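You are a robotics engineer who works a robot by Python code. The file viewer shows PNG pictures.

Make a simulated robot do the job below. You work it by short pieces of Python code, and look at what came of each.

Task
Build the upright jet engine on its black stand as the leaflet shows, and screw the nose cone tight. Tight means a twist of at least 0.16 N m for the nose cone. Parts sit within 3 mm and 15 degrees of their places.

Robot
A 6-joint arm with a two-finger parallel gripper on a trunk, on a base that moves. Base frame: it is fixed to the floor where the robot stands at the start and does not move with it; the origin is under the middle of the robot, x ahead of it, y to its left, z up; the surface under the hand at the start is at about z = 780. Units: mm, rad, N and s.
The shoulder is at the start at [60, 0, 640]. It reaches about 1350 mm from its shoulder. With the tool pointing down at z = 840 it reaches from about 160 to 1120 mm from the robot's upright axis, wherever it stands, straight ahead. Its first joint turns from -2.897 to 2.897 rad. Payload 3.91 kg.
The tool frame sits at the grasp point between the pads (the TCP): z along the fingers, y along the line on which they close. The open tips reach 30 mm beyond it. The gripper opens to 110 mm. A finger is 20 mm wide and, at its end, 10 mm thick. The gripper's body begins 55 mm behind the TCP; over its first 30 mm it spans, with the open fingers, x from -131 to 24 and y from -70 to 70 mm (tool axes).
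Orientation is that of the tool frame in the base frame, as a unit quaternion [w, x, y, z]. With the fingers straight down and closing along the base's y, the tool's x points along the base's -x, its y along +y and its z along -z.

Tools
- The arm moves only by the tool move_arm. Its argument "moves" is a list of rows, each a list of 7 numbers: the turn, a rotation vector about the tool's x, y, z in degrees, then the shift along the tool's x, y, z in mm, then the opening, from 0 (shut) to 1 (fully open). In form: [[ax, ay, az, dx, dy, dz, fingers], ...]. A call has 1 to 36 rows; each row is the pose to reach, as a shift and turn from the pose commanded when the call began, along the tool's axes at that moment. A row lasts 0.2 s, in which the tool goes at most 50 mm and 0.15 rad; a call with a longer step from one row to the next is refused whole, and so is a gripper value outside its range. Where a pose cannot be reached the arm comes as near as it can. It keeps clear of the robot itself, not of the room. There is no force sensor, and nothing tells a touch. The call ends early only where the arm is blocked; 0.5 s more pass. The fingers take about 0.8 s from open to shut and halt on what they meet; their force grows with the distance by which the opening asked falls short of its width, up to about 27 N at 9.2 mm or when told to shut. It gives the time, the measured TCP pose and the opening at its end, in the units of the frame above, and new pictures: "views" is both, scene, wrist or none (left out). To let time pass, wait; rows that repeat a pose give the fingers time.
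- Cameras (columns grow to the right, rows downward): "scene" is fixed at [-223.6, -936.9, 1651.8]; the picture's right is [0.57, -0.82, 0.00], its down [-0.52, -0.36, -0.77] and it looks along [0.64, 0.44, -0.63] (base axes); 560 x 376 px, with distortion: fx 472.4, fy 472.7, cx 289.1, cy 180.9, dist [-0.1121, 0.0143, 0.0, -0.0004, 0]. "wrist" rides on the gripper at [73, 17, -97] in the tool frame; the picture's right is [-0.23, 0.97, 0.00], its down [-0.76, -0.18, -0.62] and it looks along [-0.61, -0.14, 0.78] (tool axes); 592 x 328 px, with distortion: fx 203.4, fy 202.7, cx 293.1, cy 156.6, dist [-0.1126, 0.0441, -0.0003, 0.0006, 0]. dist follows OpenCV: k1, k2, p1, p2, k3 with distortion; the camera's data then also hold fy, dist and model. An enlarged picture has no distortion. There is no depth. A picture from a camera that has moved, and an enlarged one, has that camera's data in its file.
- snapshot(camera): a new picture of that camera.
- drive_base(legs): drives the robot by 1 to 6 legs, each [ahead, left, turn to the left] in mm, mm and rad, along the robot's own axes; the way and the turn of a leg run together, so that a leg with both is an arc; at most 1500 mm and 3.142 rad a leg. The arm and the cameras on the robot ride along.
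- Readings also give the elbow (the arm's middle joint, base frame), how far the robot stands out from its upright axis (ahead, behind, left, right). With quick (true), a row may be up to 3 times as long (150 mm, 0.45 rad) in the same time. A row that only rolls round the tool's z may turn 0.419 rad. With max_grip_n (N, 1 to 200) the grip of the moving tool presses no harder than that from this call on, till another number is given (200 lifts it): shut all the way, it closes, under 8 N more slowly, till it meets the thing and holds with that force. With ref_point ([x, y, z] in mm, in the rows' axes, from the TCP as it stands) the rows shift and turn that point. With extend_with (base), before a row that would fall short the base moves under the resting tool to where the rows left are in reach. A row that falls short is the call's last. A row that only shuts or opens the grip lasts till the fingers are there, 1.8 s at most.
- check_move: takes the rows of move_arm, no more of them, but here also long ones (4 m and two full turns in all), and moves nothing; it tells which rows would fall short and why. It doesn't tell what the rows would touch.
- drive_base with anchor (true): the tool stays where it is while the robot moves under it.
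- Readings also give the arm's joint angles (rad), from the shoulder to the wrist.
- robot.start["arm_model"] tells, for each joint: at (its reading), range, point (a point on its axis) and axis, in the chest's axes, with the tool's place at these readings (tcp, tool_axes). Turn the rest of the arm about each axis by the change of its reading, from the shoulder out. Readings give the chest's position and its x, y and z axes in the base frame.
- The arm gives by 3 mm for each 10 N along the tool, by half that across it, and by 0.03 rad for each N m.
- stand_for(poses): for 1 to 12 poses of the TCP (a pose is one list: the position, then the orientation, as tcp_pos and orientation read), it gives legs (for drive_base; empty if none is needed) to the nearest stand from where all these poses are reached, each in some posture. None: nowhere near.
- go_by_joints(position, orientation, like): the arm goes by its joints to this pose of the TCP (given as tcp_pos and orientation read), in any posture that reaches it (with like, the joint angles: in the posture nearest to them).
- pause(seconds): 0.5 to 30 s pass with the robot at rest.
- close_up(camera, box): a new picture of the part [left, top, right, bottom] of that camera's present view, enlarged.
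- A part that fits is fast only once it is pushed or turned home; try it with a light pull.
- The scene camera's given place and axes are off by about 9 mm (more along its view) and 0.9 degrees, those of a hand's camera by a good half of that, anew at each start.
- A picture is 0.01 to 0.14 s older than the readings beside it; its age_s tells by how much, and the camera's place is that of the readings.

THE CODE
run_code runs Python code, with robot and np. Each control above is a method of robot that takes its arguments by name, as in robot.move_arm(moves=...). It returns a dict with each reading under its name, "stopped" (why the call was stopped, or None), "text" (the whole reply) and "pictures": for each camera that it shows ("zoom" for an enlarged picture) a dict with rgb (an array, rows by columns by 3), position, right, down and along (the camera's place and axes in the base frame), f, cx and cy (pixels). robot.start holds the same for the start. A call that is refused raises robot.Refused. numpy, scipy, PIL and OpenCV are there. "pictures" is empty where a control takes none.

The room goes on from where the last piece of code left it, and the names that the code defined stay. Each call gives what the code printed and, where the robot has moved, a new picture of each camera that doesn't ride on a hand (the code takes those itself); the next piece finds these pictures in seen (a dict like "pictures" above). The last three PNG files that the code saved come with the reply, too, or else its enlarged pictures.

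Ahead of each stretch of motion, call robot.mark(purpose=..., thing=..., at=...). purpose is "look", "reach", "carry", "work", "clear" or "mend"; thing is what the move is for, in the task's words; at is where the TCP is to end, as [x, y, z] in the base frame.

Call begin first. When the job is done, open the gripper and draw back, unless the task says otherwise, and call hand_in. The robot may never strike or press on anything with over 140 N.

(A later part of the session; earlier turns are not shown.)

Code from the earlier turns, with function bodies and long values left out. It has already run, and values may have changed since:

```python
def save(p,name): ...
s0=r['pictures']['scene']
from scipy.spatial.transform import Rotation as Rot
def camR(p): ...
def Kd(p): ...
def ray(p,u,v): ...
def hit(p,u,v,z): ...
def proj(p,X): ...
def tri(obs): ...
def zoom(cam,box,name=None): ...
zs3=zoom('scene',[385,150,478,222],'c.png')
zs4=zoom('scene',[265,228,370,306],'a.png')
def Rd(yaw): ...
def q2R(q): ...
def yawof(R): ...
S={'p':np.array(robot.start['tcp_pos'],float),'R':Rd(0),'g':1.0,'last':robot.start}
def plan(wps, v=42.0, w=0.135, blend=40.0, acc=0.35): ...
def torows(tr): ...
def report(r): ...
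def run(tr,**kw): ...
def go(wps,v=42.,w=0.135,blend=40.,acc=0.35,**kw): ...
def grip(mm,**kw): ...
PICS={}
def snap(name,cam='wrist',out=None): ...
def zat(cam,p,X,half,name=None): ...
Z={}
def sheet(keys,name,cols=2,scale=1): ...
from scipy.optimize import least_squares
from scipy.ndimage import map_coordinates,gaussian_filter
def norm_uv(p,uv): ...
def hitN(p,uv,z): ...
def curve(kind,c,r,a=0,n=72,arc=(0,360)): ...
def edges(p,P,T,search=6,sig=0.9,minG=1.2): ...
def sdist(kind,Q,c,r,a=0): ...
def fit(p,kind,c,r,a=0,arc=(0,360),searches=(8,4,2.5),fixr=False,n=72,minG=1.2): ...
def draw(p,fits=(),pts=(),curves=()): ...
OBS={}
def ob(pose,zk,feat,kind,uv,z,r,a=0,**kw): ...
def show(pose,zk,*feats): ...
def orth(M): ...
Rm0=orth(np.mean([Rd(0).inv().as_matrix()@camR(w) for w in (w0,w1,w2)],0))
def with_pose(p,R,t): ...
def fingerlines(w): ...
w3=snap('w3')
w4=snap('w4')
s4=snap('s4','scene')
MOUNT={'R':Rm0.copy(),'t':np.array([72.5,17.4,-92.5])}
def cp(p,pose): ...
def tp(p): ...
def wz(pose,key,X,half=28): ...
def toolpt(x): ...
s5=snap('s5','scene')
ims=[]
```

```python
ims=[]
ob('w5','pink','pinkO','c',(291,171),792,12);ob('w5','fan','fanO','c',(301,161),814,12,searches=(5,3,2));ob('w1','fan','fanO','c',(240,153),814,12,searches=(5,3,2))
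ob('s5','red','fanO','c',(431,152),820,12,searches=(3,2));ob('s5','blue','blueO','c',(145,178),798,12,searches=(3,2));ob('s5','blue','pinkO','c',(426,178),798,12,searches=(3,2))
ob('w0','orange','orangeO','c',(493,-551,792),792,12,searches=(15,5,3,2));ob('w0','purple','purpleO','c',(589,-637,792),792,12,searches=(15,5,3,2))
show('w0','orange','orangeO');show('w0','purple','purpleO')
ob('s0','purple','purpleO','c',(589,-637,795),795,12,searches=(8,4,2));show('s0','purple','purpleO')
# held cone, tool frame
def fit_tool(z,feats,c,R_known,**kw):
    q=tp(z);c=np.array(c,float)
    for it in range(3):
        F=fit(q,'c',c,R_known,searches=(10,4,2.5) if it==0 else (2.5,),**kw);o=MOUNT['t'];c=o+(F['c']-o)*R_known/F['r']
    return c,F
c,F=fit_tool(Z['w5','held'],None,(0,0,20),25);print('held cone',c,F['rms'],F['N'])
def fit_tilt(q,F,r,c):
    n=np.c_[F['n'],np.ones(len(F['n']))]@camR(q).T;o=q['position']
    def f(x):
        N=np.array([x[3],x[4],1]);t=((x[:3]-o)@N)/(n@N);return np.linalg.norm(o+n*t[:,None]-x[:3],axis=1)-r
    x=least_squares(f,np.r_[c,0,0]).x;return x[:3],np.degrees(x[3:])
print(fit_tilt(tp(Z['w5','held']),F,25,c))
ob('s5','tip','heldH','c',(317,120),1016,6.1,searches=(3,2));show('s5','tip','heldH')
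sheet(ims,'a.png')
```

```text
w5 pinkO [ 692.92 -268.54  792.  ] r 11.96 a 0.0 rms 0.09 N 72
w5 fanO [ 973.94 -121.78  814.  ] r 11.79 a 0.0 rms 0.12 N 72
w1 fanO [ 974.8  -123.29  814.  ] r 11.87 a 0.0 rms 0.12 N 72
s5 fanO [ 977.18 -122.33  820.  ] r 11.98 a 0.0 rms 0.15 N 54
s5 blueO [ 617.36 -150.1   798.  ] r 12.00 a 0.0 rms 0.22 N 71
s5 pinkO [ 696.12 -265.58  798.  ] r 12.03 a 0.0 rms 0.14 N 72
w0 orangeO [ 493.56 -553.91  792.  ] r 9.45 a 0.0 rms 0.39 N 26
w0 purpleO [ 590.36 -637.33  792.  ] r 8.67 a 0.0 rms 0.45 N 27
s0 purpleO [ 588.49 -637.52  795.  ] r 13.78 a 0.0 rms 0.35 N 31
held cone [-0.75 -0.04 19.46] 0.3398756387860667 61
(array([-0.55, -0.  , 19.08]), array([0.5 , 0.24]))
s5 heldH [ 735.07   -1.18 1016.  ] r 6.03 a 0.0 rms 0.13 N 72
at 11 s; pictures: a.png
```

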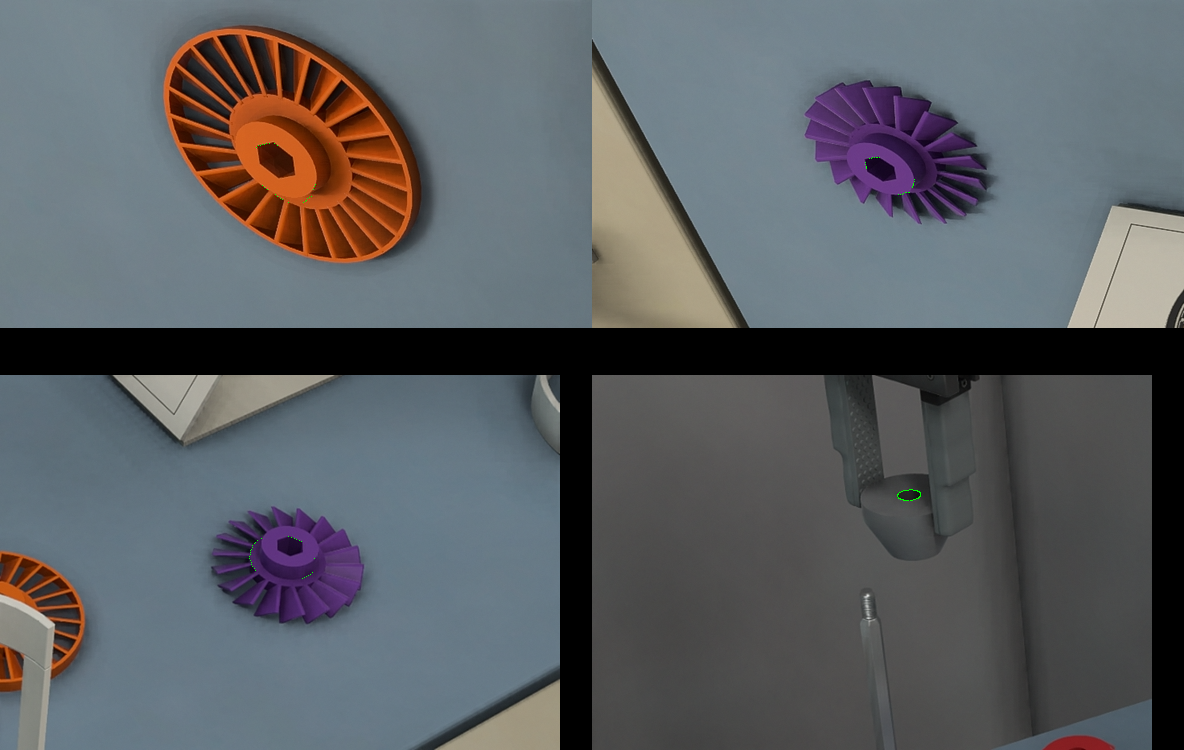

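```python
ob('w0','orange','orangeO','c',(276,160),792,12,searches=(4,3,2));ob('w0','purple','purpleO','c',(288,168),792,12,searches=(4,3,2))
ob('s0','purple','purpleO','c',(290,171),798,12,searches=(3,2))
Z['s0','green']=zs4;ob('s0','green','greenO','c',(152,157),798,12,searches=(3,2))
OBS['w5','heldO']=F
qq=tp(Z['w5','held']);OBS['w5','heldH']=fit(qq,'c',c,6.15,searches=(4,2.5))
for k in [('w4','greyH'),('w4','greyO'),('s0','greenO')]: OBS.pop(k,None)
# feature table: name -> (xy group, z group, init xyz, r, known r?, frame)
FT={'greyH':('grey','grey',(815,-112,808),6.15,0,'w'),'greyO':('grey','grey',(815,-112,808),25,1,'w'),
'redH':('red','red',(831,-19,814),6.15,0,'w'),'pinkO':('pink','pink',(692,-268,792),12,1,'w'),'blueO':('blue','blue',(614,-152,792),12,1,'w'),
'fanO':('fan','fan',(975,-123,812),12,1,'w'),'orangeO':('orange','orange',(493,-553,792),12,1,'w'),'purpleO':('purple','purple',(590,-638,792),12,1,'w'),
'tip':('shaft','tip',(699,0,971),3,0,'w'),'standO':('shaft','stand',(699,0,790),68.5,0,'w'),'grooveO':('shaft','stand',(699,0,790),45,0,'w'),
'heldO':('held','held',(-.7,0,19.4),25,1,'t'),'heldH':('held','held',(-.7,0,19.4),6.15,0,'t')}
SC0=(orth(camR(s0)),np.array(s0['position']));SCENE={'R':SC0[0],'t':SC0[1]}
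tipC=Rm0.T@(np.array([0,0,30.])-np.array([72.5,17.4,-92.5]))
DP={}
def BA(verbose=True,st=0.5,sr=0.0015):
    obs=[(k,F) for k,F in OBS.items() if k[1] in FT]
    poses=sorted({k[0] for k,F in obs if k[0][0]=='w'})
    idx={};x0=[]
    def add(n,v):
        if n not in idx: idx[n]=slice(len(x0),len(x0)+len(v));x0.extend(v)
    add('mr',[0,0,0]);add('mt',list(MOUNT['t']));add('sr',[0,0,0]);add('st',[0,0,0])
    for p in poses: add(('p',p),[0]*6)
    for (p,f),F in obs:
        g=FT[f];add(('xy',g[0]),list(g[2][:2]));add(('z',g[1]),[g[2][2]]);add(('r',f),[g[3]])
    sub={k:np.c_[F['n'],np.ones(len(F['n']))][::max(1,len(F['n'])//18)] for k,F in obs}
    def res(x,det=False):
        out=[];D={}
        Rm=Rot.from_rotvec(x[idx['mr']]/1000).as_matrix()@Rm0;tm=x[idx['mt']]
        Rs=Rot.from_rotvec(x[idx['sr']]/1000).as_matrix()@SC0[0];ts=SC0[1]+x[idx['st']]
        TP={}
        for p in {k[0] for k,F in obs}:
            pw='w'+p[1:]
            if pw not in PICS: continue
            P,R=PICS[pw]['cmd'];d=x[idx['p',pw]] if ('p',pw) in idx else np.zeros(6)
            TP[p]=(Rot.from_rotvec(d[3:]/1000).as_matrix()@R.as_matrix(),P+d[:3])
        for (p,f),F in obs:
            g=FT[f];c=np.r_[x[idx['xy',g[0]]],x[idx['z',g[1]]]];r=x[idx['r',f]][0]
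            if p[0]=='w': R,t=(Rm,tm) if g[5]=='t' else (TP[p][0]@Rm,TP[p][1]+TP[p][0]@tm)
            else: R,t=(TP[p][0].T@Rs,TP[p][0].T@(ts-TP[p][1])) if g[5]=='t' else (Rs,ts)
            n=sub[p,f]@R.T;Q=t+n*((c[2]-t[2])/n[:,2])[:,None]
            e=(np.linalg.norm(Q[:,:2]-c[:2],axis=1)-r)/(np.linalg.norm(c-t)/F['f'])
            out.append(e/0.6);D[p,f]=np.sqrt(np.mean(e**2))
        out+=[x[idx['mr']]/8,x[idx['sr']]/12,x[idx['st']]/8]
        e=Rm.T@(np.array([0,0,30.])-tm)-tipC;u=tipC/np.linalg.norm(tipC);out+=[(e-u*(e@u))/.4,[e@u/1.5]]
        for p in poses:
            d=x[idx['p',p]];out+=[d[:3]/(2 if p=='w0' else st),d[3:]/1000/(sr*2 if p=='w0' else sr)]
        for f,g in FT.items():
            if ('r',f) in idx and g[4]: out.append((x[idx['r',f]]-g[3])/(0.003*g[3]))
        if det: return D,Rm,tm,Rs,ts
        return np.concatenate(out)
    sol=least_squares(res,np.array(x0,float),loss='soft_l1',f_scale=2,max_nfev=40);x=sol.x
    D,Rm,tm,Rs,ts=res(x,True);MOUNT['R'],MOUNT['t']=Rm,tm.copy();SCENE['R'],SCENE['t']=Rs,ts
    sd=np.sqrt(np.diag(np.linalg.pinv(sol.jac.T@sol.jac)))
    for n,s in idx.items():
        if verbose: print(n,x[s],'+-',sd[s])
        if n[0]=='p': DP[n[1]]=x[s].copy()
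    print('worst',sorted([(round(v,2),k) for k,v in D.items()])[::-1][:6],'cost',sol.cost)
    return {n:x[s] for n,s in idx.items()}
def sp(p): return with_pose(p,SCENE['R'],SCENE['t'])
B=BA()
```

```text
w0 orangeO [ 489.48 -553.04  792.  ] r 12.01 a 0.0 rms 0.13 N 67
w0 purpleO [ 586.85 -638.7   792.  ] r 11.94 a 0.0 rms 0.11 N 71
s0 purpleO [ 594.12 -637.93  798.  ] r 12.00 a 0.0 rms 0.13 N 72
s0 greenO [ 392.84 -517.37  798.  ] r 11.98 a 0.0 rms 0.10 N 72
mr [ 4.7  -4.28  5.58] +- [1.   1.14 2.7 ]
mt [ 72.91  18.38 -92.11] +- [0.84 0.49 1.28]
sr [ 2.22  4.6  -7.85] +- [0.67 0.55 2.59]
st [-4.64  1.8  -2.66] +- [2.59 2.86 1.88]
('p', 'w0') [ 1.21 -1.07 -1.48  0.61 -1.09  0.84] +- [0.61 0.72 0.43 1.13 1.27 1.02]
('p', 'w1') [-0.31 -0.35  0.45  0.16  3.5   0.35] +- [0.34 0.36 0.33 1.02 1.14 0.92]
('p', 'w2') [ 0.49  0.02  0.24  0.41 -0.55 -0.86] +- [0.29 0.3  0.3  1.3  1.46 1.15]
('p', 'w3') [-0.04  0.2  -0.26 -0.22 -0.45 -0.  ] +- [0.29 0.3  0.32 1.4  1.42 1.5 ]
('p', 'w5') [-0.16  0.19 -0.3  -0.88 -0.48  0.08] +- [0.36 0.31 0.31 1.01 1.1  0.94]
('xy', 'grey') [ 815.35 -112.83] +- [0.89 0.53]
('z', 'grey') [808.89] +- [1.34]
('r', 'greyH') [6.13] +- [0.02]
('r', 'greyO') [24.96] +- [0.04]
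('xy', 'red') [833.44 -19.85] +- [0.94 0.57]
('z', 'red') [813.04] +- [1.36]
('r', 'redH') [6.11] +- [0.03]
('xy', 'pink') [ 692.35 -269.35] +- [0.96 0.59]
('z', 'pink') [792.95] +- [1.35]
('r', 'pinkO') [12.] +- [0.02]
('xy', 'blue') [ 615.1 -152.8] +- [0.88 0.64]
('z', 'blue') [792.96] +- [1.35]
('r', 'blueO') [11.99] +- [0.03]
('xy', 'shaft') [699.47  -1.49] +- [0.92 0.55]
('z', 'tip') [971.29] +- [1.32]
('r', 'tip') [2.95] +- [0.02]
('z', 'stand') [793.14] +- [1.35]
('r', 'standO') [67.93] +- [0.09]
('r', 'grooveO') [44.64] +- [0.06]
('xy', 'fan') [ 978.33 -125.84] +- [0.97 0.77]
('z', 'fan') [811.29] +- [1.36]
('r', 'fanO') [11.99] +- [0.03]
('xy', 'orange') [ 490.65 -554.55] +- [1.48 1.91]
('z', 'orange') [791.88] +- [2.51]
('r', 'orangeO') [12.] +- [0.04]
('xy', 'purple') [ 587.58 -640.79] +- [1.63 1.  ]
('z', 'purple') [792.55] +- [1.4]
('r', 'purpleO') [11.99] +- [0.03]
('xy', 'held') [-0.55  0.03] +- [0.84 0.44]
('z', 'held') [19.14] +- [1.29]
('r', 'heldH') [6.13] +- [0.03]
('r', 'heldO') [24.98] +- [0.05]
worst [(np.float64(1.03), ('w1', 'standO')), (np.float64(0.37), ('w0', 'grooveO')), (np.float64(0.33), ('w0', 'standO')), (np.float64(0.27), ('s5', 'heldH')), (np.float64(0.27), ('s2', 'redH')), (np.float64(0.25), ('s2', 'greyH'))] cost 57.933572956234876
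at 11 s; pictures: none, as the robot has not moved
```

```python
OBS.pop(('w1','standO'))
SH=np.array([699.47,-1.49]);ZT=971.3
r=go([((699.2,-1.6,1030),0,None),((698.9,-1.5,1023),0,None)],v=20,blend=8)
w6=snap('w6');s6=snap('s6','scene');Z['s6','tip']=sp(zat('scene',sp(s6),(699.5,-1.5,975),31))
wz('w6','stand',(700,0,790),50)
p=Z['s6','tip']
F=fit(p,'c',toolpt((-.55,0,19.14)),6.1,searches=(3,2));print(F['c'],F['r']);OBS['s6','heldH']=F
cv=[curve('c',toolpt((-.55,0,49.1)),12.5)[0],curve('c',(*SH,ZT),3)[0],curve('c',(*SH,ZT-12),4)[0],curve('c',(*SH,ZT-50),5.7)[0]]
sheet([draw(p,[F],curves=cv)[60:300,150:410]],'a.png',cols=1,scale=3.5)
```

```text
t 12.7 tcp [698.4, 0.3, 1026.2] cmd [ 698.9   -1.5 1023. ] yaw -0.1 rerr [-0.11  0.11 -0.11] grip 49.0 q [0.0, 0.068, 0.0, 1.58, 0.0, 1.494, 0.002] 
[ 699.84   -0.43 1003.86] 6.027643537482213
at 13 s; pictures: scene, a.png
```

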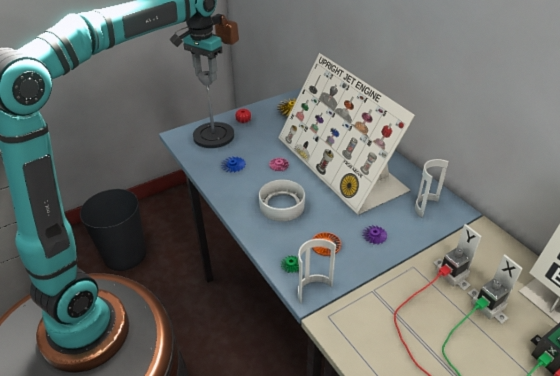

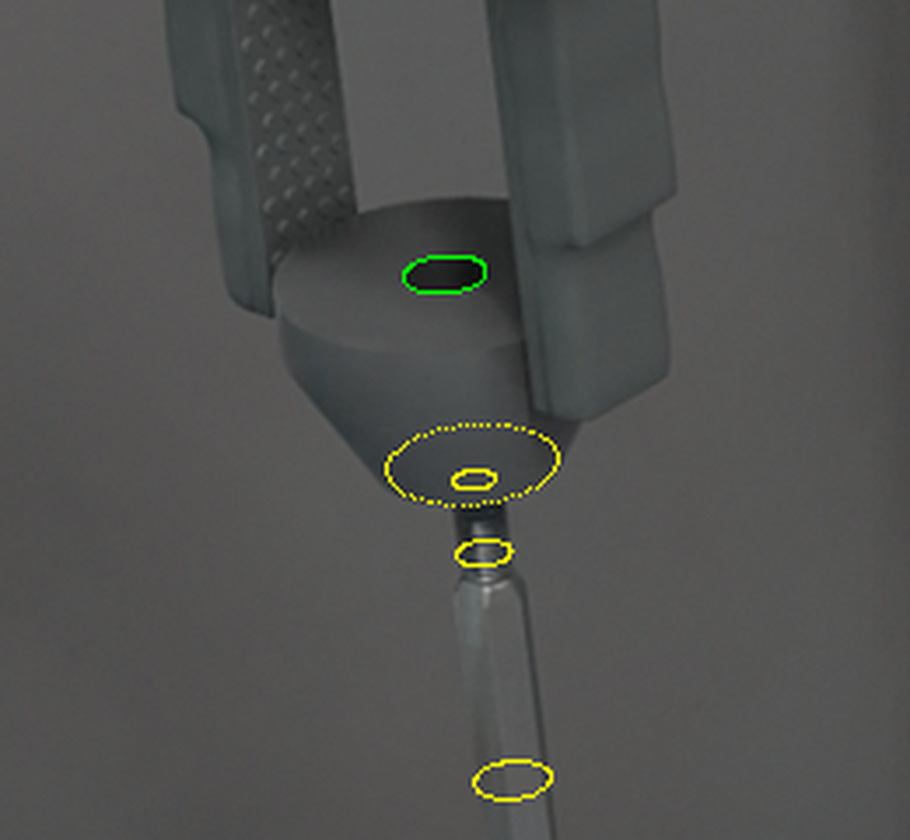

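```python
r=go([((698.9,-1.5,992),0,None)],v=8)
w7=snap('w7');wz('w7','held',toolpt((0,0,20)),48)
c,F=fit_tool(Z['w7','held'],None,(-.55,0,19.1),25);print('held cone',c,F['rms'],F['N'],fit_tilt(tp(Z['w7','held']),F,25,c))
s7=snap('s7','scene');Z['s7','tip']=sp(zat('scene',sp(s7),(699.5,-1.5,960),31))
sheet([('w7','held'),('s7','tip')],'a.png')
```

```text
t 14.4 tcp [698.4, 0.5, 993.2] cmd [698.9  -1.5 992. ] yaw -0.1 rerr [-0.23  0.   -0.11] grip 49.0 q [-0.002, 0.068, 0.0, 1.635, -0.002, 1.435, 0.003] 
held cone [-0.6   0.01 19.25] 0.2187175023763836 67 (array([-0.5 ,  0.03, 19.08]), array([0.23, 0.07]))
at 14 s; pictures: scene, a.png
```

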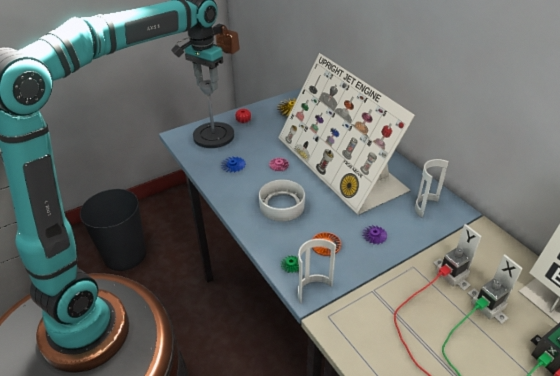

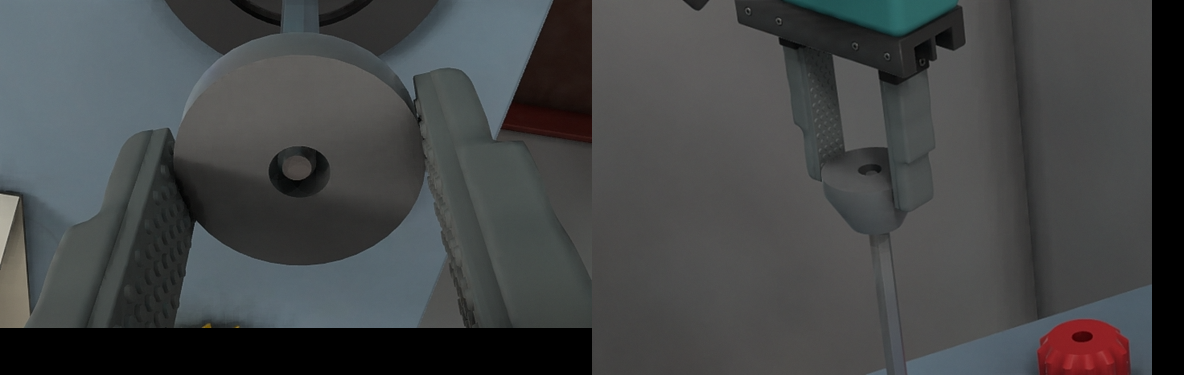

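```python
r=go([((698.9,-1.5,925),0,None)],v=16)
w8=snap('w8');wz('w8','held',toolpt((0,0,20)),48);wz('w8','hex',toolpt((0,0,14)),28);wz('w8','hextop',toolpt((0,0,-15)),40)
c,F=fit_tool(Z['w8','held'],None,(-.55,0,19.1),25);print('held cone',c,F['rms'],F['N'],fit_tilt(tp(Z['w8','held']),F,25,c))
s8=snap('s8','scene');Z['s8','tip']=sp(zat('scene',sp(s8),(699.5,-1.5,935),31))
sheet([('w8','held'),('s8','tip'),('w8','hex'),('w8','hextop')],'a.png')
```

```text
t 16.3 tcp [698.8, 0.2, 927.6] cmd [698.9  -1.5 925. ] yaw -0.0 rerr [-0.11  0.    0.  ] grip 49.0 q [0.0, 0.079, 0.0, 1.744, -0.002, 1.316, 0.002] 
held cone [-0.59  0.01 19.23] 0.24848298407629868 60 (array([-0.54,  0.03, 19.13]), array([0.17, 0.04]))
at 16 s; pictures: scene, a.png
```

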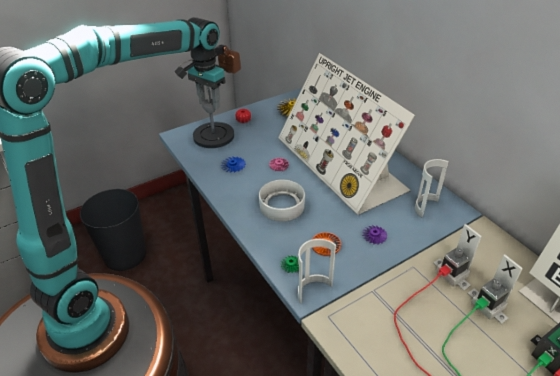

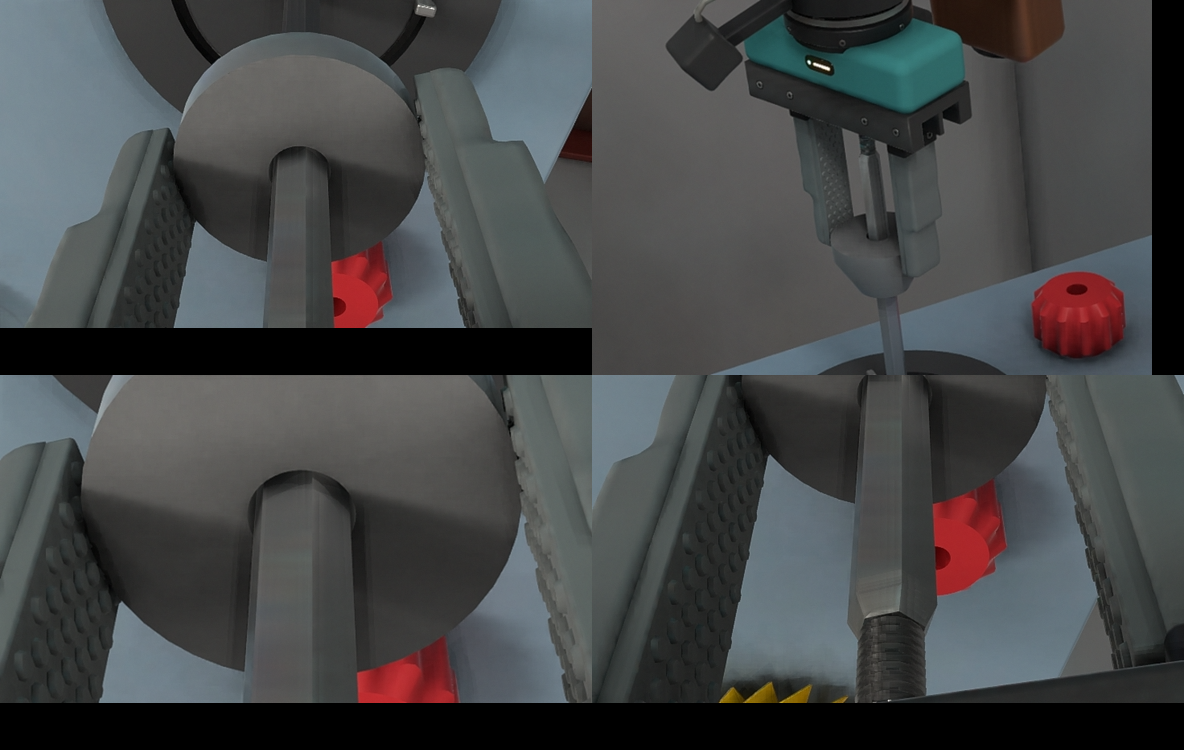

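```python
import matplotlib;matplotlib.use('Agg');import matplotlib.pyplot as plt
p=Z['w8','hex'];fig,ax=plt.subplots(2,1,figsize=(12,8))
d=np.array([*SH,0])-p['position'];az=np.arctan2(d[1],d[0]);lat=np.array([-np.sin(az),np.cos(az),0]);Dh=np.linalg.norm(d[:2]);print(np.degrees(az),Dh)
s=np.arange(-8,8,.02)
for pk,zs in((Z['w8','hex'],(912,928)),(Z['w8','hextop'],(935,947))):
    prof=[]
    for z in np.arange(*zs,.25):
        uv=proj(pk,np.array([*SH,z])+s[:,None]*lat);prof.append(map_coordinates(pk['rgb'].astype(float).mean(2),[uv[:,1],uv[:,0]],order=1))
    prof=np.mean(prof,0);ax[0].plot(s,prof);ax[1].plot(s,np.gradient(gaussian_filter(prof,3)))
ax[1].set_xticks(np.arange(-8,8.1,.5));ax[1].grid();ax[0].grid();plt.tight_layout();plt.savefig('a.png');plt.close()
```

```text
Traceback (most recent call last):
  File "code24", line 2, in <module>
    import matplotlib;matplotlib.use('Agg');import matplotlib.pyplot as plt
    ^^^^^^^^^^^^^^^^^
ModuleNotFoundError: No module named 'matplotlib'
at 16 s; pictures: none, as the robot has not moved
```

```python
from scipy.signal import find_peaks
def shaft_edges(pk,zs,thr=.03):
    d=np.array([*SH,0])-pk['position'];az=np.arctan2(d[1],d[0]);lat=np.array([-np.sin(az),np.cos(az),0]);Dh=np.linalg.norm(d[:2])
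    s=np.arange(-8,8,.02);prof=[]
    for z in np.arange(*zs,.25):
        uv=proj(pk,np.array([*SH,z])+s[:,None]*lat);prof.append(np.stack([map_coordinates(pk['rgb'][...,k].astype(float),[uv[:,1],uv[:,0]],order=1) for k in range(3)],-1))
    pr=np.mean(prof,0);g=np.linalg.norm(np.gradient(gaussian_filter(pr,(3,0)),axis=0),axis=1)
    k,_=find_peaks(g,height=thr*g.max()*3);print('az %.1f D %.1f'%(np.degrees(az),Dh),[(round(s[i],2),round(g[i],2)) for i in k])
    return np.array(prof).astype(np.uint8),az,Dh
a1,az,Dh=shaft_edges(Z['w8','hex'],(912,928));a2,_,_=shaft_edges(Z['w8','hextop'],(932,947));a3,az5,Dh5=shaft_edges(Z['w5','tip'],(880,940));a4,_,_=shaft_edges(Z['w1','tip'],(910,945))
def hexlat(a,az,Dh,r=5.7735,off=0):
    th=np.radians(a+30+60*np.arange(6))-az;al=r*np.cos(th);la=r*np.sin(th)+off
    return sorted([round(float(l*Dh/(Dh+x)),2) for l,x in zip(la,al) if x<2.9])
for a in range(-30,30,3): print(a,hexlat(a,az,Dh))
sheet([a1,a2,a3[::3],a4[::2]],'a.png',cols=1,scale=1.4)
```

```text
az -14.0 D 75.7 [(np.float64(-7.3), np.float64(0.69)), (np.float64(-6.78), np.float64(0.81)), (np.float64(-6.66), np.float64(0.81)), (np.float64(-5.52), np.float64(0.68)), (np.float64(-5.3), np.float64(5.37)), (np.float64(-5.08), np.float64(0.56)), (np.float64(-4.5), np.float64(4.83)), (np.float64(-4.1), np.float64(0.55)), (np.float64(1.26), np.float64(2.36)), (np.float64(1.6), np.float64(0.52)), (np.float64(5.58), np.float64(5.18)), (np.float64(7.02), np.float64(1.16)), (np.float64(7.6), np.float64(0.6))]
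az -14.0 D 75.7 [(np.float64(-5.3), np.float64(2.27)), (np.float64(-4.7), np.float64(0.47)), (np.float64(-4.52), np.float64(0.42)), (np.float64(1.2), np.float64(3.49)), (np.float64(5.5), np.float64(4.38)), (np.float64(7.44), np.float64(0.65))]
az -15.2 D 41.4 [(np.float64(-5.08), np.float64(2.97)), (np.float64(-4.44), np.float64(0.43)), (np.float64(0.82), np.float64(0.32)), (np.float64(1.1), np.float64(0.34)), (np.float64(5.76), np.float64(1.37))]
az 61.5 D 171.9 [(np.float64(-4.94), np.float64(1.78)), (np.float64(-4.7), np.float64(1.73)), (np.float64(-2.36), np.float64(2.08)), (np.float64(3.14), np.float64(0.36)), (np.float64(3.56), np.float64(2.43)), (np.float64(6.4), np.float64(1.49)), (np.float64(6.64), np.float64(0.71))]
-30 [-5.67, -1.51, 4.38, 5.44]
-27 [-5.72, -1.82, 4.17, 5.53]
-24 [-5.76, -2.13, 3.94, 5.61]
-21 [-5.78, -2.43, 3.7, 5.68]
-18 [-5.79, -2.72, 3.44, 5.73]
-15 [-5.78, -3.0, 3.18, 5.77]
-12 [-5.75, -3.27, 2.9, 5.79]
-9 [-5.71, -3.53, 2.62, 5.79]
-6 [-5.66, -3.78, 2.32, 5.78]
-3 [-5.59, -4.02, 2.02, 5.75]
0 [-5.5, -4.25, 1.71, 5.71]
3 [-5.4, -4.46, 1.4, 5.65]
6 [-5.29, -4.65, 1.08, 5.57]
9 [-5.16, -4.83, 0.76, 5.48]
12 [-5.02, -5.0, 0.43, 5.37]
15 [-5.15, -4.87, 0.11, 5.24]
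18 [-5.29, -0.22, 4.92, 5.1]
21 [-5.41, -0.55, 4.94, 5.07]
24 [-5.51, -0.87, 4.77, 5.21]
27 [-5.6, -1.19, 4.58, 5.33]
at 16 s; pictures: a.png
```

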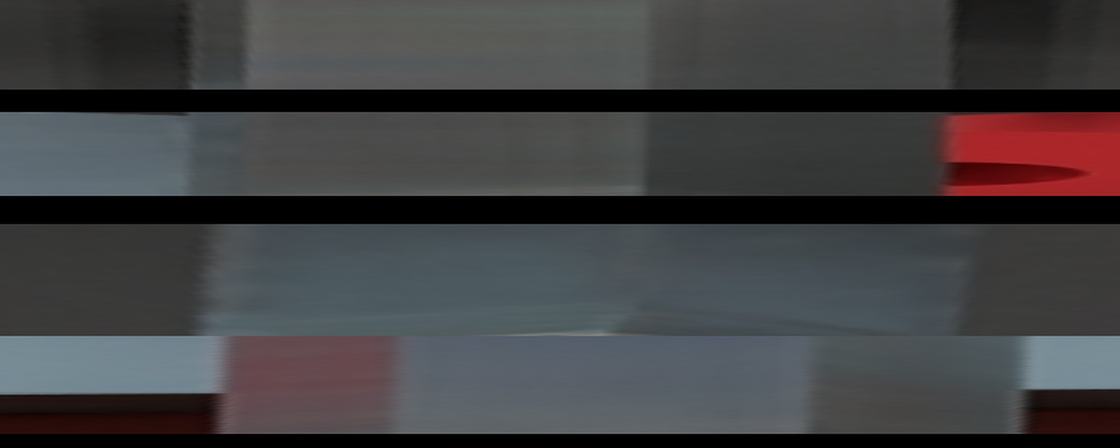

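```python
HEXA=4.5
def cpb(p,pose):
    P,R=PICS[pose]['cmd'];d=DP.get(pose,np.zeros(6));Rr=Rot.from_rotvec(d[3:]/1000).as_matrix()@R.as_matrix()
    return with_pose(p,Rr@MOUNT['R'],P+d[:3]+Rr@MOUNT['t'])
def fit_hex(p,c,r=5.3):
    best=None
    for a in range(0,60,10):
        try: F=fit(p,'h',c,r,a,searches=(3,2,2),n=48)
        except Exception as e: continue
        sc=F['N']-20*F['rms']
        if best is None or sc>best[0]: best=(sc,F)
    return best[1]
ims=[]
for pose,k,z in [('w0','orange',793),('w5','pink',793),('w1','pink',793),('w0','blue',793),('w0','purple',793),('w1','fan',811)]:
    p=cpb(Z[pose,k],pose);c=np.r_[B['xy',k],z];F0=fit(p,'c',c,12,searches=(4,2));F=fit_hex(p,F0['c'])
    print(k,F0['c'],F['c'],'r %.2f a %.1f'%(F['r'],F['a']%60),F['rms'],F['N'])
p=sp(zs4);F0=fit(p,'c',hit(p,152,157,793),12,searches=(3,2));F=fit_hex(p,F0['c']);print('green',F0['c'],F['r'],F['a']%60,F['rms'],F['N'])
print('casing1',[hit(sp(zs4),*uv,779) for uv in [(199,359),(349,281)]],[hit(sp(zs4),*uv,919) for uv in [(204,162),(364,81),(230,62)]])
print('casing2',[hit(sp(zs3),*uv,779) for uv in [(229,350),(311,269)]],[hit(sp(zs3),*uv,919) for uv in [(279,141),(366,60),(243,75)]])
```

```text
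orange [ 490.56 -553.65  793.  ] [ 490.54 -553.63  793.  ] r 5.22 a 56.2 0.04298355635080358 48
pink [ 692.34 -269.31  793.  ] [ 692.33 -269.3   793.  ] r 5.24 a 22.5 0.04201086470968155 48
pink [ 692.34 -269.37  793.  ] [ 692.33 -269.38  793.  ] r 5.24 a 22.1 0.04231959169547875 48
blue [ 615.04 -152.86  793.  ] [ 615.07 -152.85  793.  ] r 5.25 a 40.8 0.0380680656212437 48
purple [ 587.43 -640.33  793.  ] [ 587.42 -640.36  793.  ] r 5.19 a 57.3 0.06237142329891746 48
fan [ 978.57 -125.8   811.  ] [ 978.56 -125.77  811.  ] r 5.22 a 5.3 0.05185645491021413 48
green [ 387.85 -518.31  793.  ] 5.159741050450289 12.331962954448816 0.07839047065335368 48
casing1 [array([ 307.67, -598.24,  779.  ]), array([ 385.63, -633.61,  779.  ])] [array([ 306.73, -599.49,  919.  ]), array([ 385.25, -632.77,  919.  ]), array([ 361.92, -577.53,  919.  ])]
casing2 [array([ 717.77, -719.23,  779.  ]), array([ 801.68, -732.01,  779.  ])] [array([ 715.96, -719.21,  919.  ]), array([ 801.95, -731.7 ,  919.  ]), array([ 756.03, -685.34,  919.  ])]
at 16 s; pictures: none, as the robot has not moved
```

```python
robot.mark(purpose='clear',thing='grey tail cone',at=[695,0,1015])
r=grip(60)
s9=snap('s9','scene');Z['s9','st']=sp(zat('scene',sp(s9),(699.5,-1.5,830),31))
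p=Z['s9','st'];sheet([draw(p,curves=[curve('c',(*SH,823.1),25)[0]])],'a.png',cols=1,scale=2)
```

```text
t 17.3 tcp [698.8, -0.1, 927.6] cmd [698.9  -1.5 925. ] yaw -0.0 rerr [-0.11  0.    0.  ] grip 59.9 q [0.0, 0.08, 0.0, 1.744, 0.0, 1.316, 0.002]
at 17 s; pictures: scene, a.png
```

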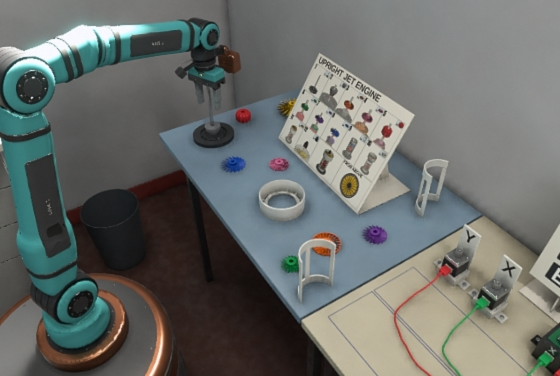

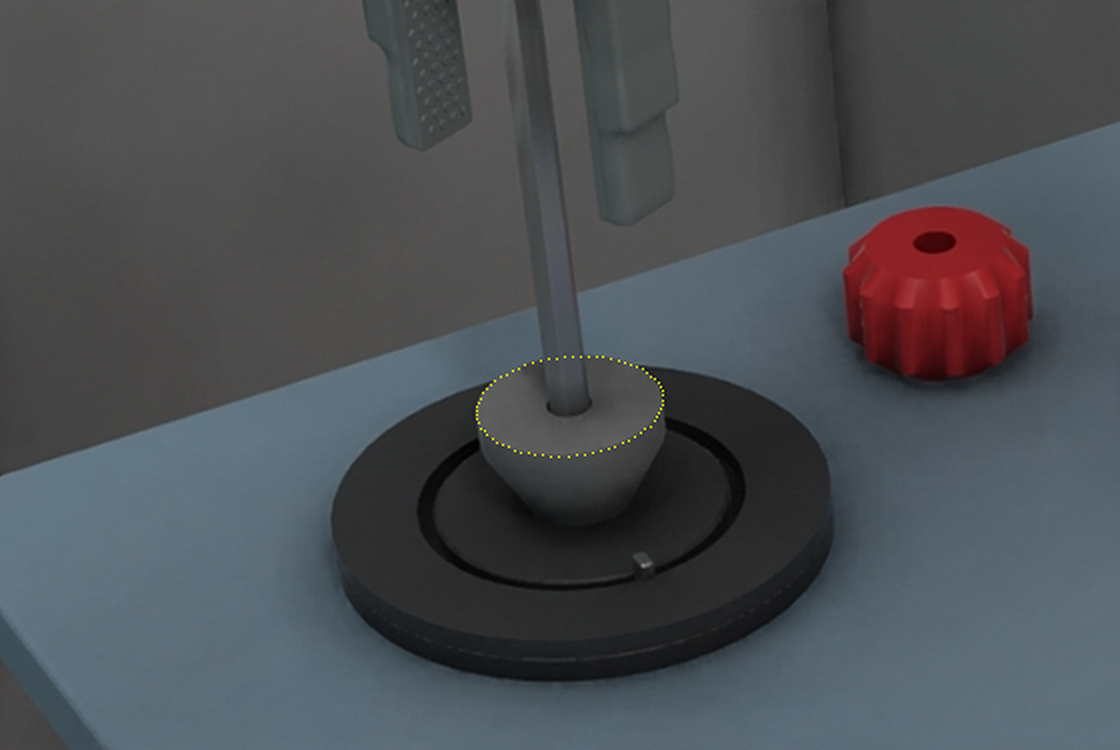

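```python
robot.mark(purpose='reach',thing='orange turbine wheel',at=[490.6,-553,818])
r=go([((697,-1.5,1040),0,60),((505,-520,960),-8.3,40),((490.6,-554,860),-8.3,40)],blend=32)
w10=snap('w10',out='b.png')
wz('w10','orange',(490.6,-554,793),28);wz('w10','purple',(587.5,-640.5,793),28);wz('w10','green',(388,-518,793),28)
ob('w10','orange','orangeO','c',(490.6,-554,793),793,12,searches=(14,4,2));ob('w10','purple','purpleO','c',(587.5,-640.5,793),793,12,searches=(10,4,2))
ims=[];show('w10','orange','orangeO');show('w10','purple','purpleO');sheet(ims,'a.png',cols=1,scale=2)
```

```text
t 22.7 tcp [491.5, -552.6, 861.0] cmd [ 490.6 -554.   860. ] yaw -8.3 rerr [-0.01 -0.11  0.04] grip 40.0 q [0.911, 0.206, 0.0, 1.709, 0.005, 1.222, -0.766] 
w10 orangeO [ 489.96 -554.13  793.  ] r 11.94 a 0.0 rms 0.23 N 70
w10 purpleO [ 585.81 -641.46  793.  ] r 12.77 a 0.0 rms 0.40 N 31
at 23 s; pictures: scene, b.png, a.png
```

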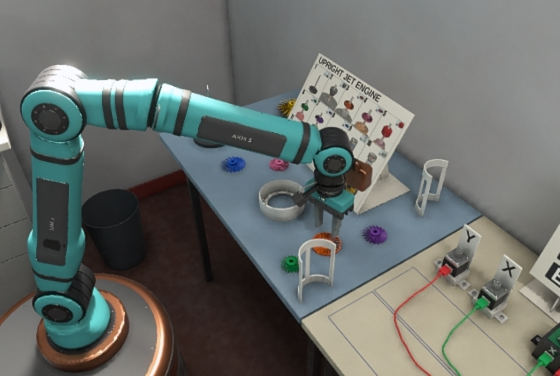

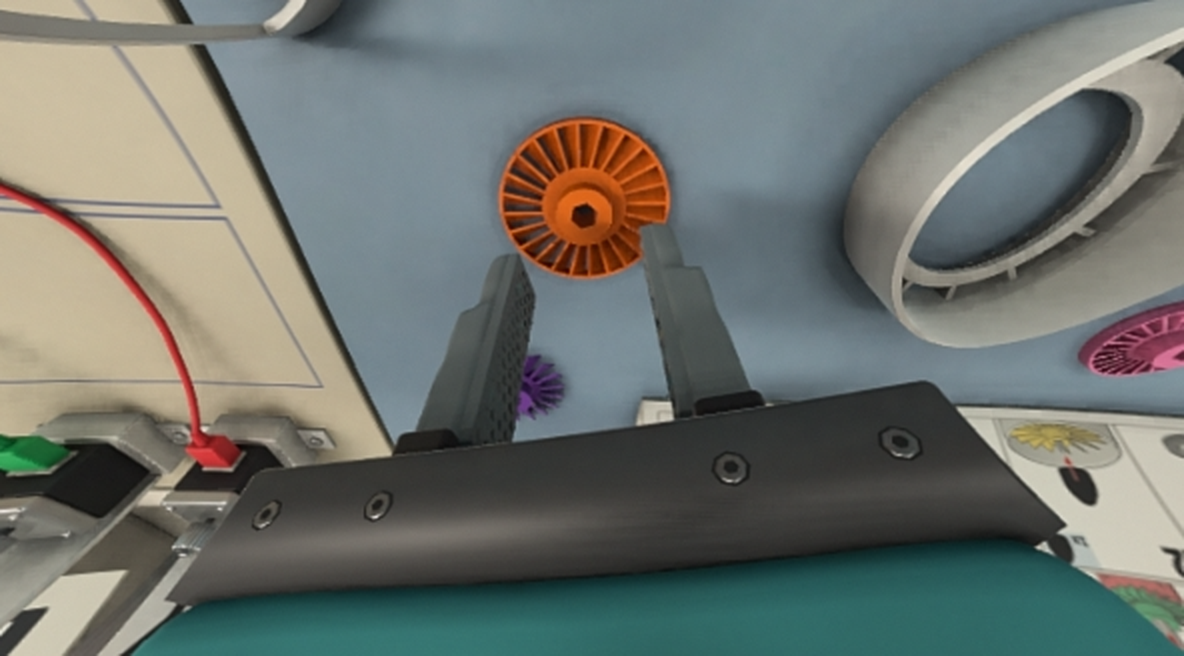

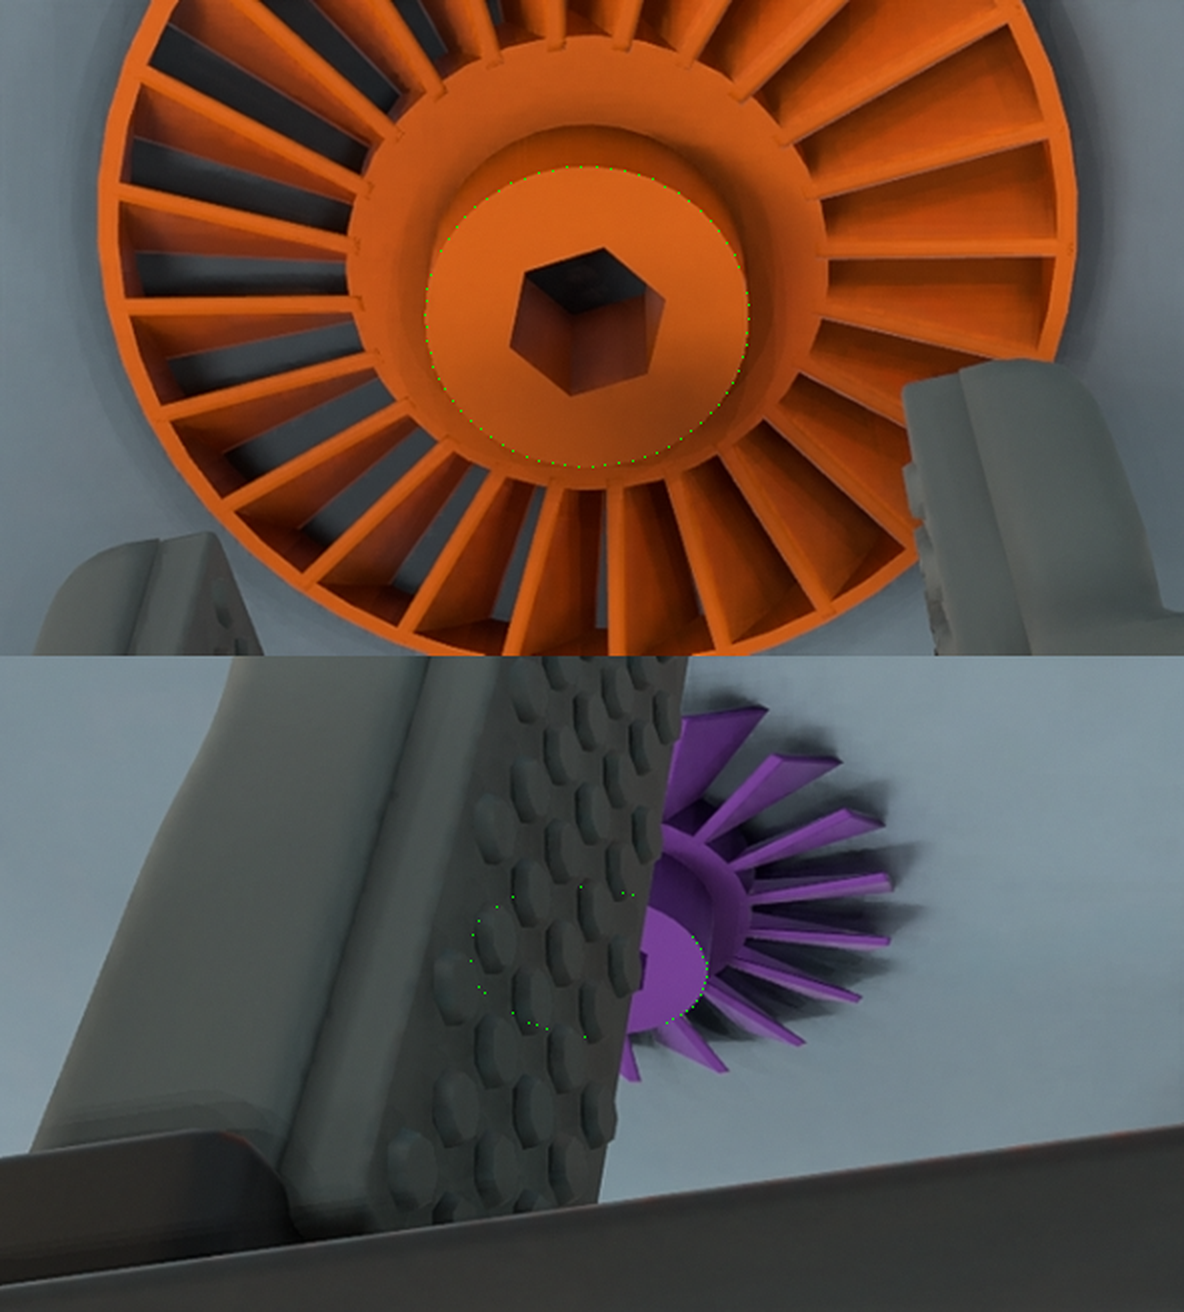

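```python
OBS.pop(('w10','purpleO'))
def fit_known(p,c,r,searches=(10,4,2.5),**kw):
    c=np.array(c,float);o=p['position']
    for it in range(3):
        F=fit(p,'c',c,r,searches=searches if it==0 else (2.5,),**kw);c=o+(F['c']-o)*r/F['r']
    return c,F
def conc_z(p,cxy,z,r,**kw):
    F=fit(p,'c',(*cxy,z),r,searches=(8,4,2.5),**kw);o=p['position'];d=F['c']-o;k=((np.array(cxy)-o[:2])@d[:2])/(d[:2]@d[:2])
    return (o+k*d),F['r']*k,F['N']
p=Z['w10','orange'];c,F=fit_known(p,(490,-554,793),12);H=fit_hex(p,c);print(c,H['c'],H['r'],H['a'])
print('disc',conc_z(p,c[:2],786,19));print('rim',conc_z(p,c[:2],786,38))
```

```text
[ 490.32 -554.28  792.16] [ 490.35 -554.29  792.16] 5.2899864528042 56.38838220976539
disc (array([ 490.32, -554.3 ,  784.04]), np.float64(18.530401577378257), 48)
rim (array([ 490.31, -554.32,  783.76]), np.float64(37.495756410468196), 34)
at 23 s; pictures: none, as the robot has not moved
```

```python
def held(pose,z0=23.3,r=12,hexa=True,half=28):
    snap(pose);p=wz(pose,'held',toolpt((0,0,z0)),half)
    c,F=fit_known(p,toolpt((0,0,z0)),r,searches=(14,4,2.5))
    ct=S['R'].inv().apply(c-S['p']);out=dict(ct=ct,F=F)
    msg='held centre (tool) %s rms %.2f N %d'%(ct,F['rms'],F['N'])
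    fits=[F]
    if hexa:
        H=fit_hex(p,c);out['H']=H;out['a']=(H['a']-yawof(S['R'])+30)%60-30;out['ch']=S['R'].inv().apply(H['c']-S['p']);msg+=' | hex %s r %.2f a(rel yaw) %.2f N %d'%(out['ch'],H['r'],out['a'],H['N']);fits.append(H)
    print(msg,'tilt',fit_tilt(p,F,r,c)[1]);out['im']=draw(p,fits);return out
r=go([((490.3,-554.3,815.5),-8.1,33)],v=22)
r=grip(12)
h=held('w11');sheet([h['im']],'a.png',cols=1,scale=2)
```

```text
t 24.1 tcp [491.7, -553.1, 817.8] cmd [ 490.3 -554.3  815.5] yaw -8.3 rerr [ 0.11 -0.01 -0.16] grip 33.4 q [0.911, 0.229, 0.0, 1.763, 0.003, 1.15, -0.766] 
t 25.0 tcp [491.2, -553.5, 817.7] cmd [ 490.3 -554.3  815.5] yaw -8.3 rerr [-0.01 -0.11 -0.16] grip 20.3 q [0.911, 0.227, 0.0, 1.763, 0.003, 1.147, -0.766] 
held centre (tool) [-0.11  0.13 22.58] rms 0.30 N 41 | hex [-0.1   0.13 22.58] r 5.30 a(rel yaw) -1.09 N 48 tilt [0.22 0.13]
at 25 s; pictures: scene, a.png
```

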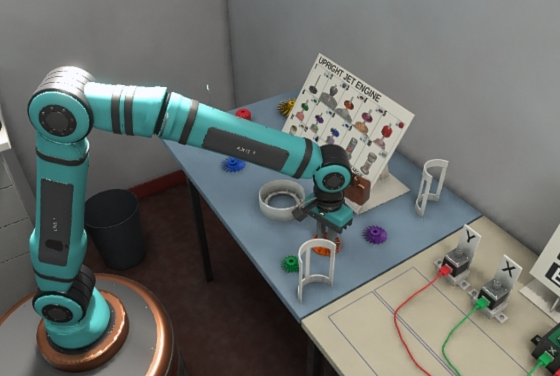

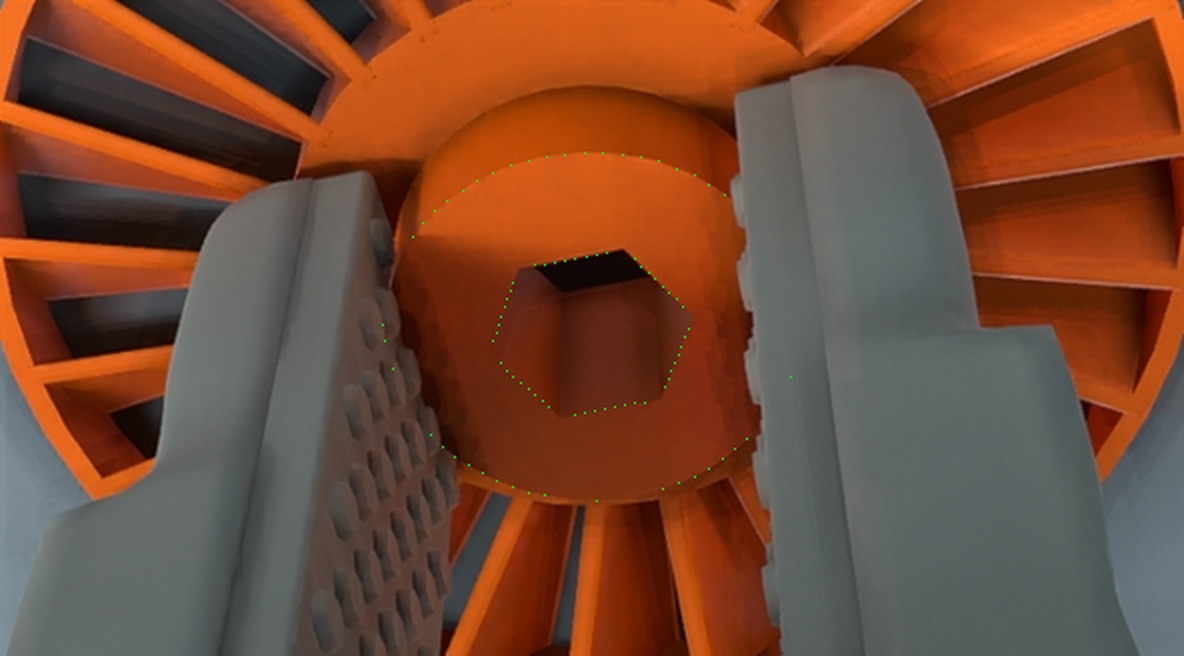

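```python
def target(h,z,hexa=True):
    yaw=HEXA-h['a'] if hexa else yawof(S['R'])
    c=h['ch'] if hexa else h['ct']
    return np.r_[SH-Rd(yaw).apply([c[0],c[1],0])[:2],z],yaw
robot.mark(purpose='carry',thing='orange turbine wheel',at=[700,0,927])
P,yw=target(h,1013);print(P,yw)
r=go([((492,-550,900),None,None),((P[0]-8,P[1]-45,1030),yw,None),(P,yw,None)],v=[30,42,16],blend=35)
h=held('w12');wz('w12','stand',(700,0,790),50)
s12=snap('s12','scene');Z['s12','tip']=p=sp(zat('scene',sp(s12),(699.5,-1.5,975),31))
cv=[curve('c',toolpt(h['ct']),12)[0],curve('c',toolpt(h['ct']+(0,0,14)),37.5)[0],curve('c',(*SH,ZT-50),5.7)[0]]
sheet([h['im'],draw(p,curves=cv),Z['w12','stand']['rgb']],'a.png',scale=1.3)
```

```text
[ 699.39   -1.63 1013.  ] 5.587369140587377
t 30.6 tcp [699.6, -0.8, 1014.1] cmd [ 699.39   -1.63 1013.  ] yaw 5.3 rerr [-0.24  0.22 -0.31] grip 20.3 q [0.0, 0.07, 0.0, 1.597, -0.003, 1.475, -0.093] 
held centre (tool) [-0.19  0.13 22.65] rms 0.32 N 46 | hex [-0.18  0.13 22.65] r 5.30 a(rel yaw) -1.12 N 46 tilt [-0.07  0.35]
at 31 s; pictures: scene, a.png
```

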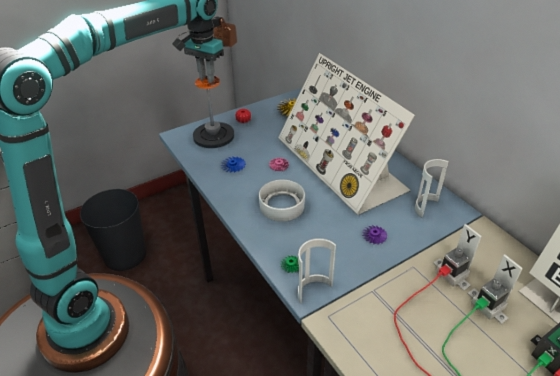

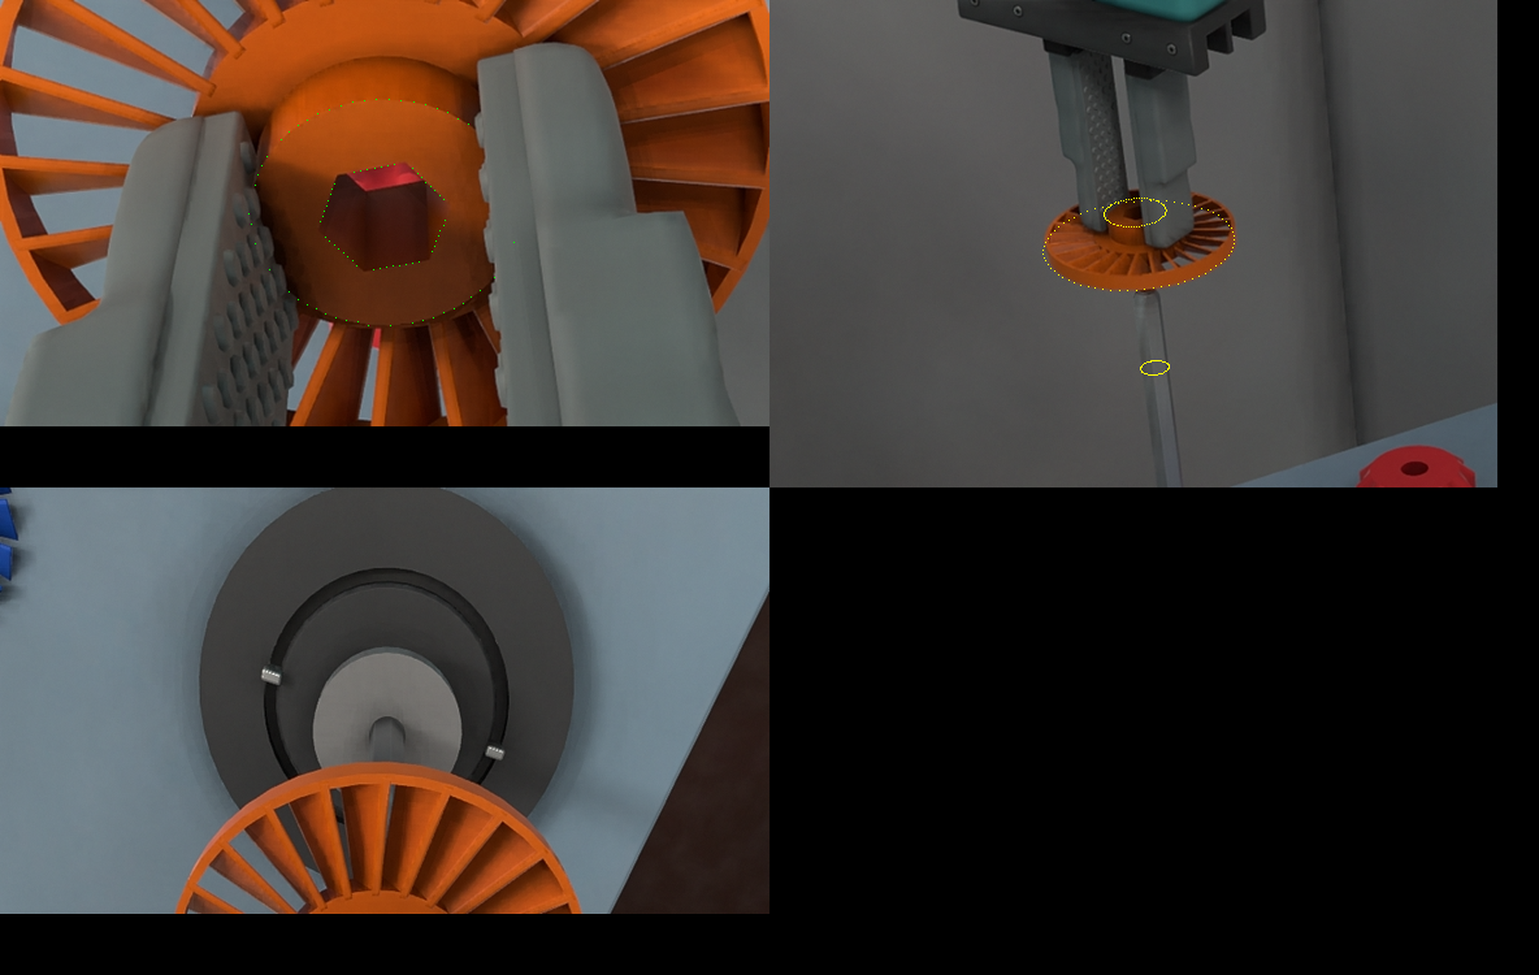

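```python
F=fit(Z['w12','stand'],'c',(*SH,793.1),44.64,searches=(5,3,2));print('groove',F['c'],F['r'],F['N'])
P,yw=target(h,ZT+h['ct'][2]-0.5)
r=go([(P,yw,None)],v=10)
def tipcheck(pose,h):
    p=Z[pose,'held'];F=fit(p,'c',(*SH,ZT),2.95,searches=(8,4,2.5),minG=.6)
    hb=toolpt(h['ch'] if 'ch' in h else h['ct']);print('tip',F['c'],'r %.2f N %d'%(F['r'],F['N']),'bore',hb,'tip-bore',F['c'][:2]-hb[:2]);return F
h=held('w13');F=tipcheck('w13',h)
sheet([draw(Z['w13','held'],[h['F'],h['H'],F])],'a.png',cols=1,scale=2)
```

```text
groove [699.38   0.28 793.1 ] 44.686393214097635 57
t 31.9 tcp [698.8, -0.6, 995.3] cmd [699.3   -1.64 993.45] yaw 5.7 rerr [ 0.01 -0.11  0.11] grip 20.3 q [0.002, 0.068, 0.0, 1.632, 0.0, 1.436, -0.103] 
held centre (tool) [-0.16  0.13 22.62] rms 0.33 N 44 | hex [-0.16  0.13 22.62] r 5.30 a(rel yaw) -0.85 N 47 tilt [0.1  0.32]
tip [698.59  -0.76 971.3 ] r 2.95 N 66 bore [699.45  -1.49 970.83] tip-bore [-0.86  0.73]
at 32 s; pictures: scene, a.png
```

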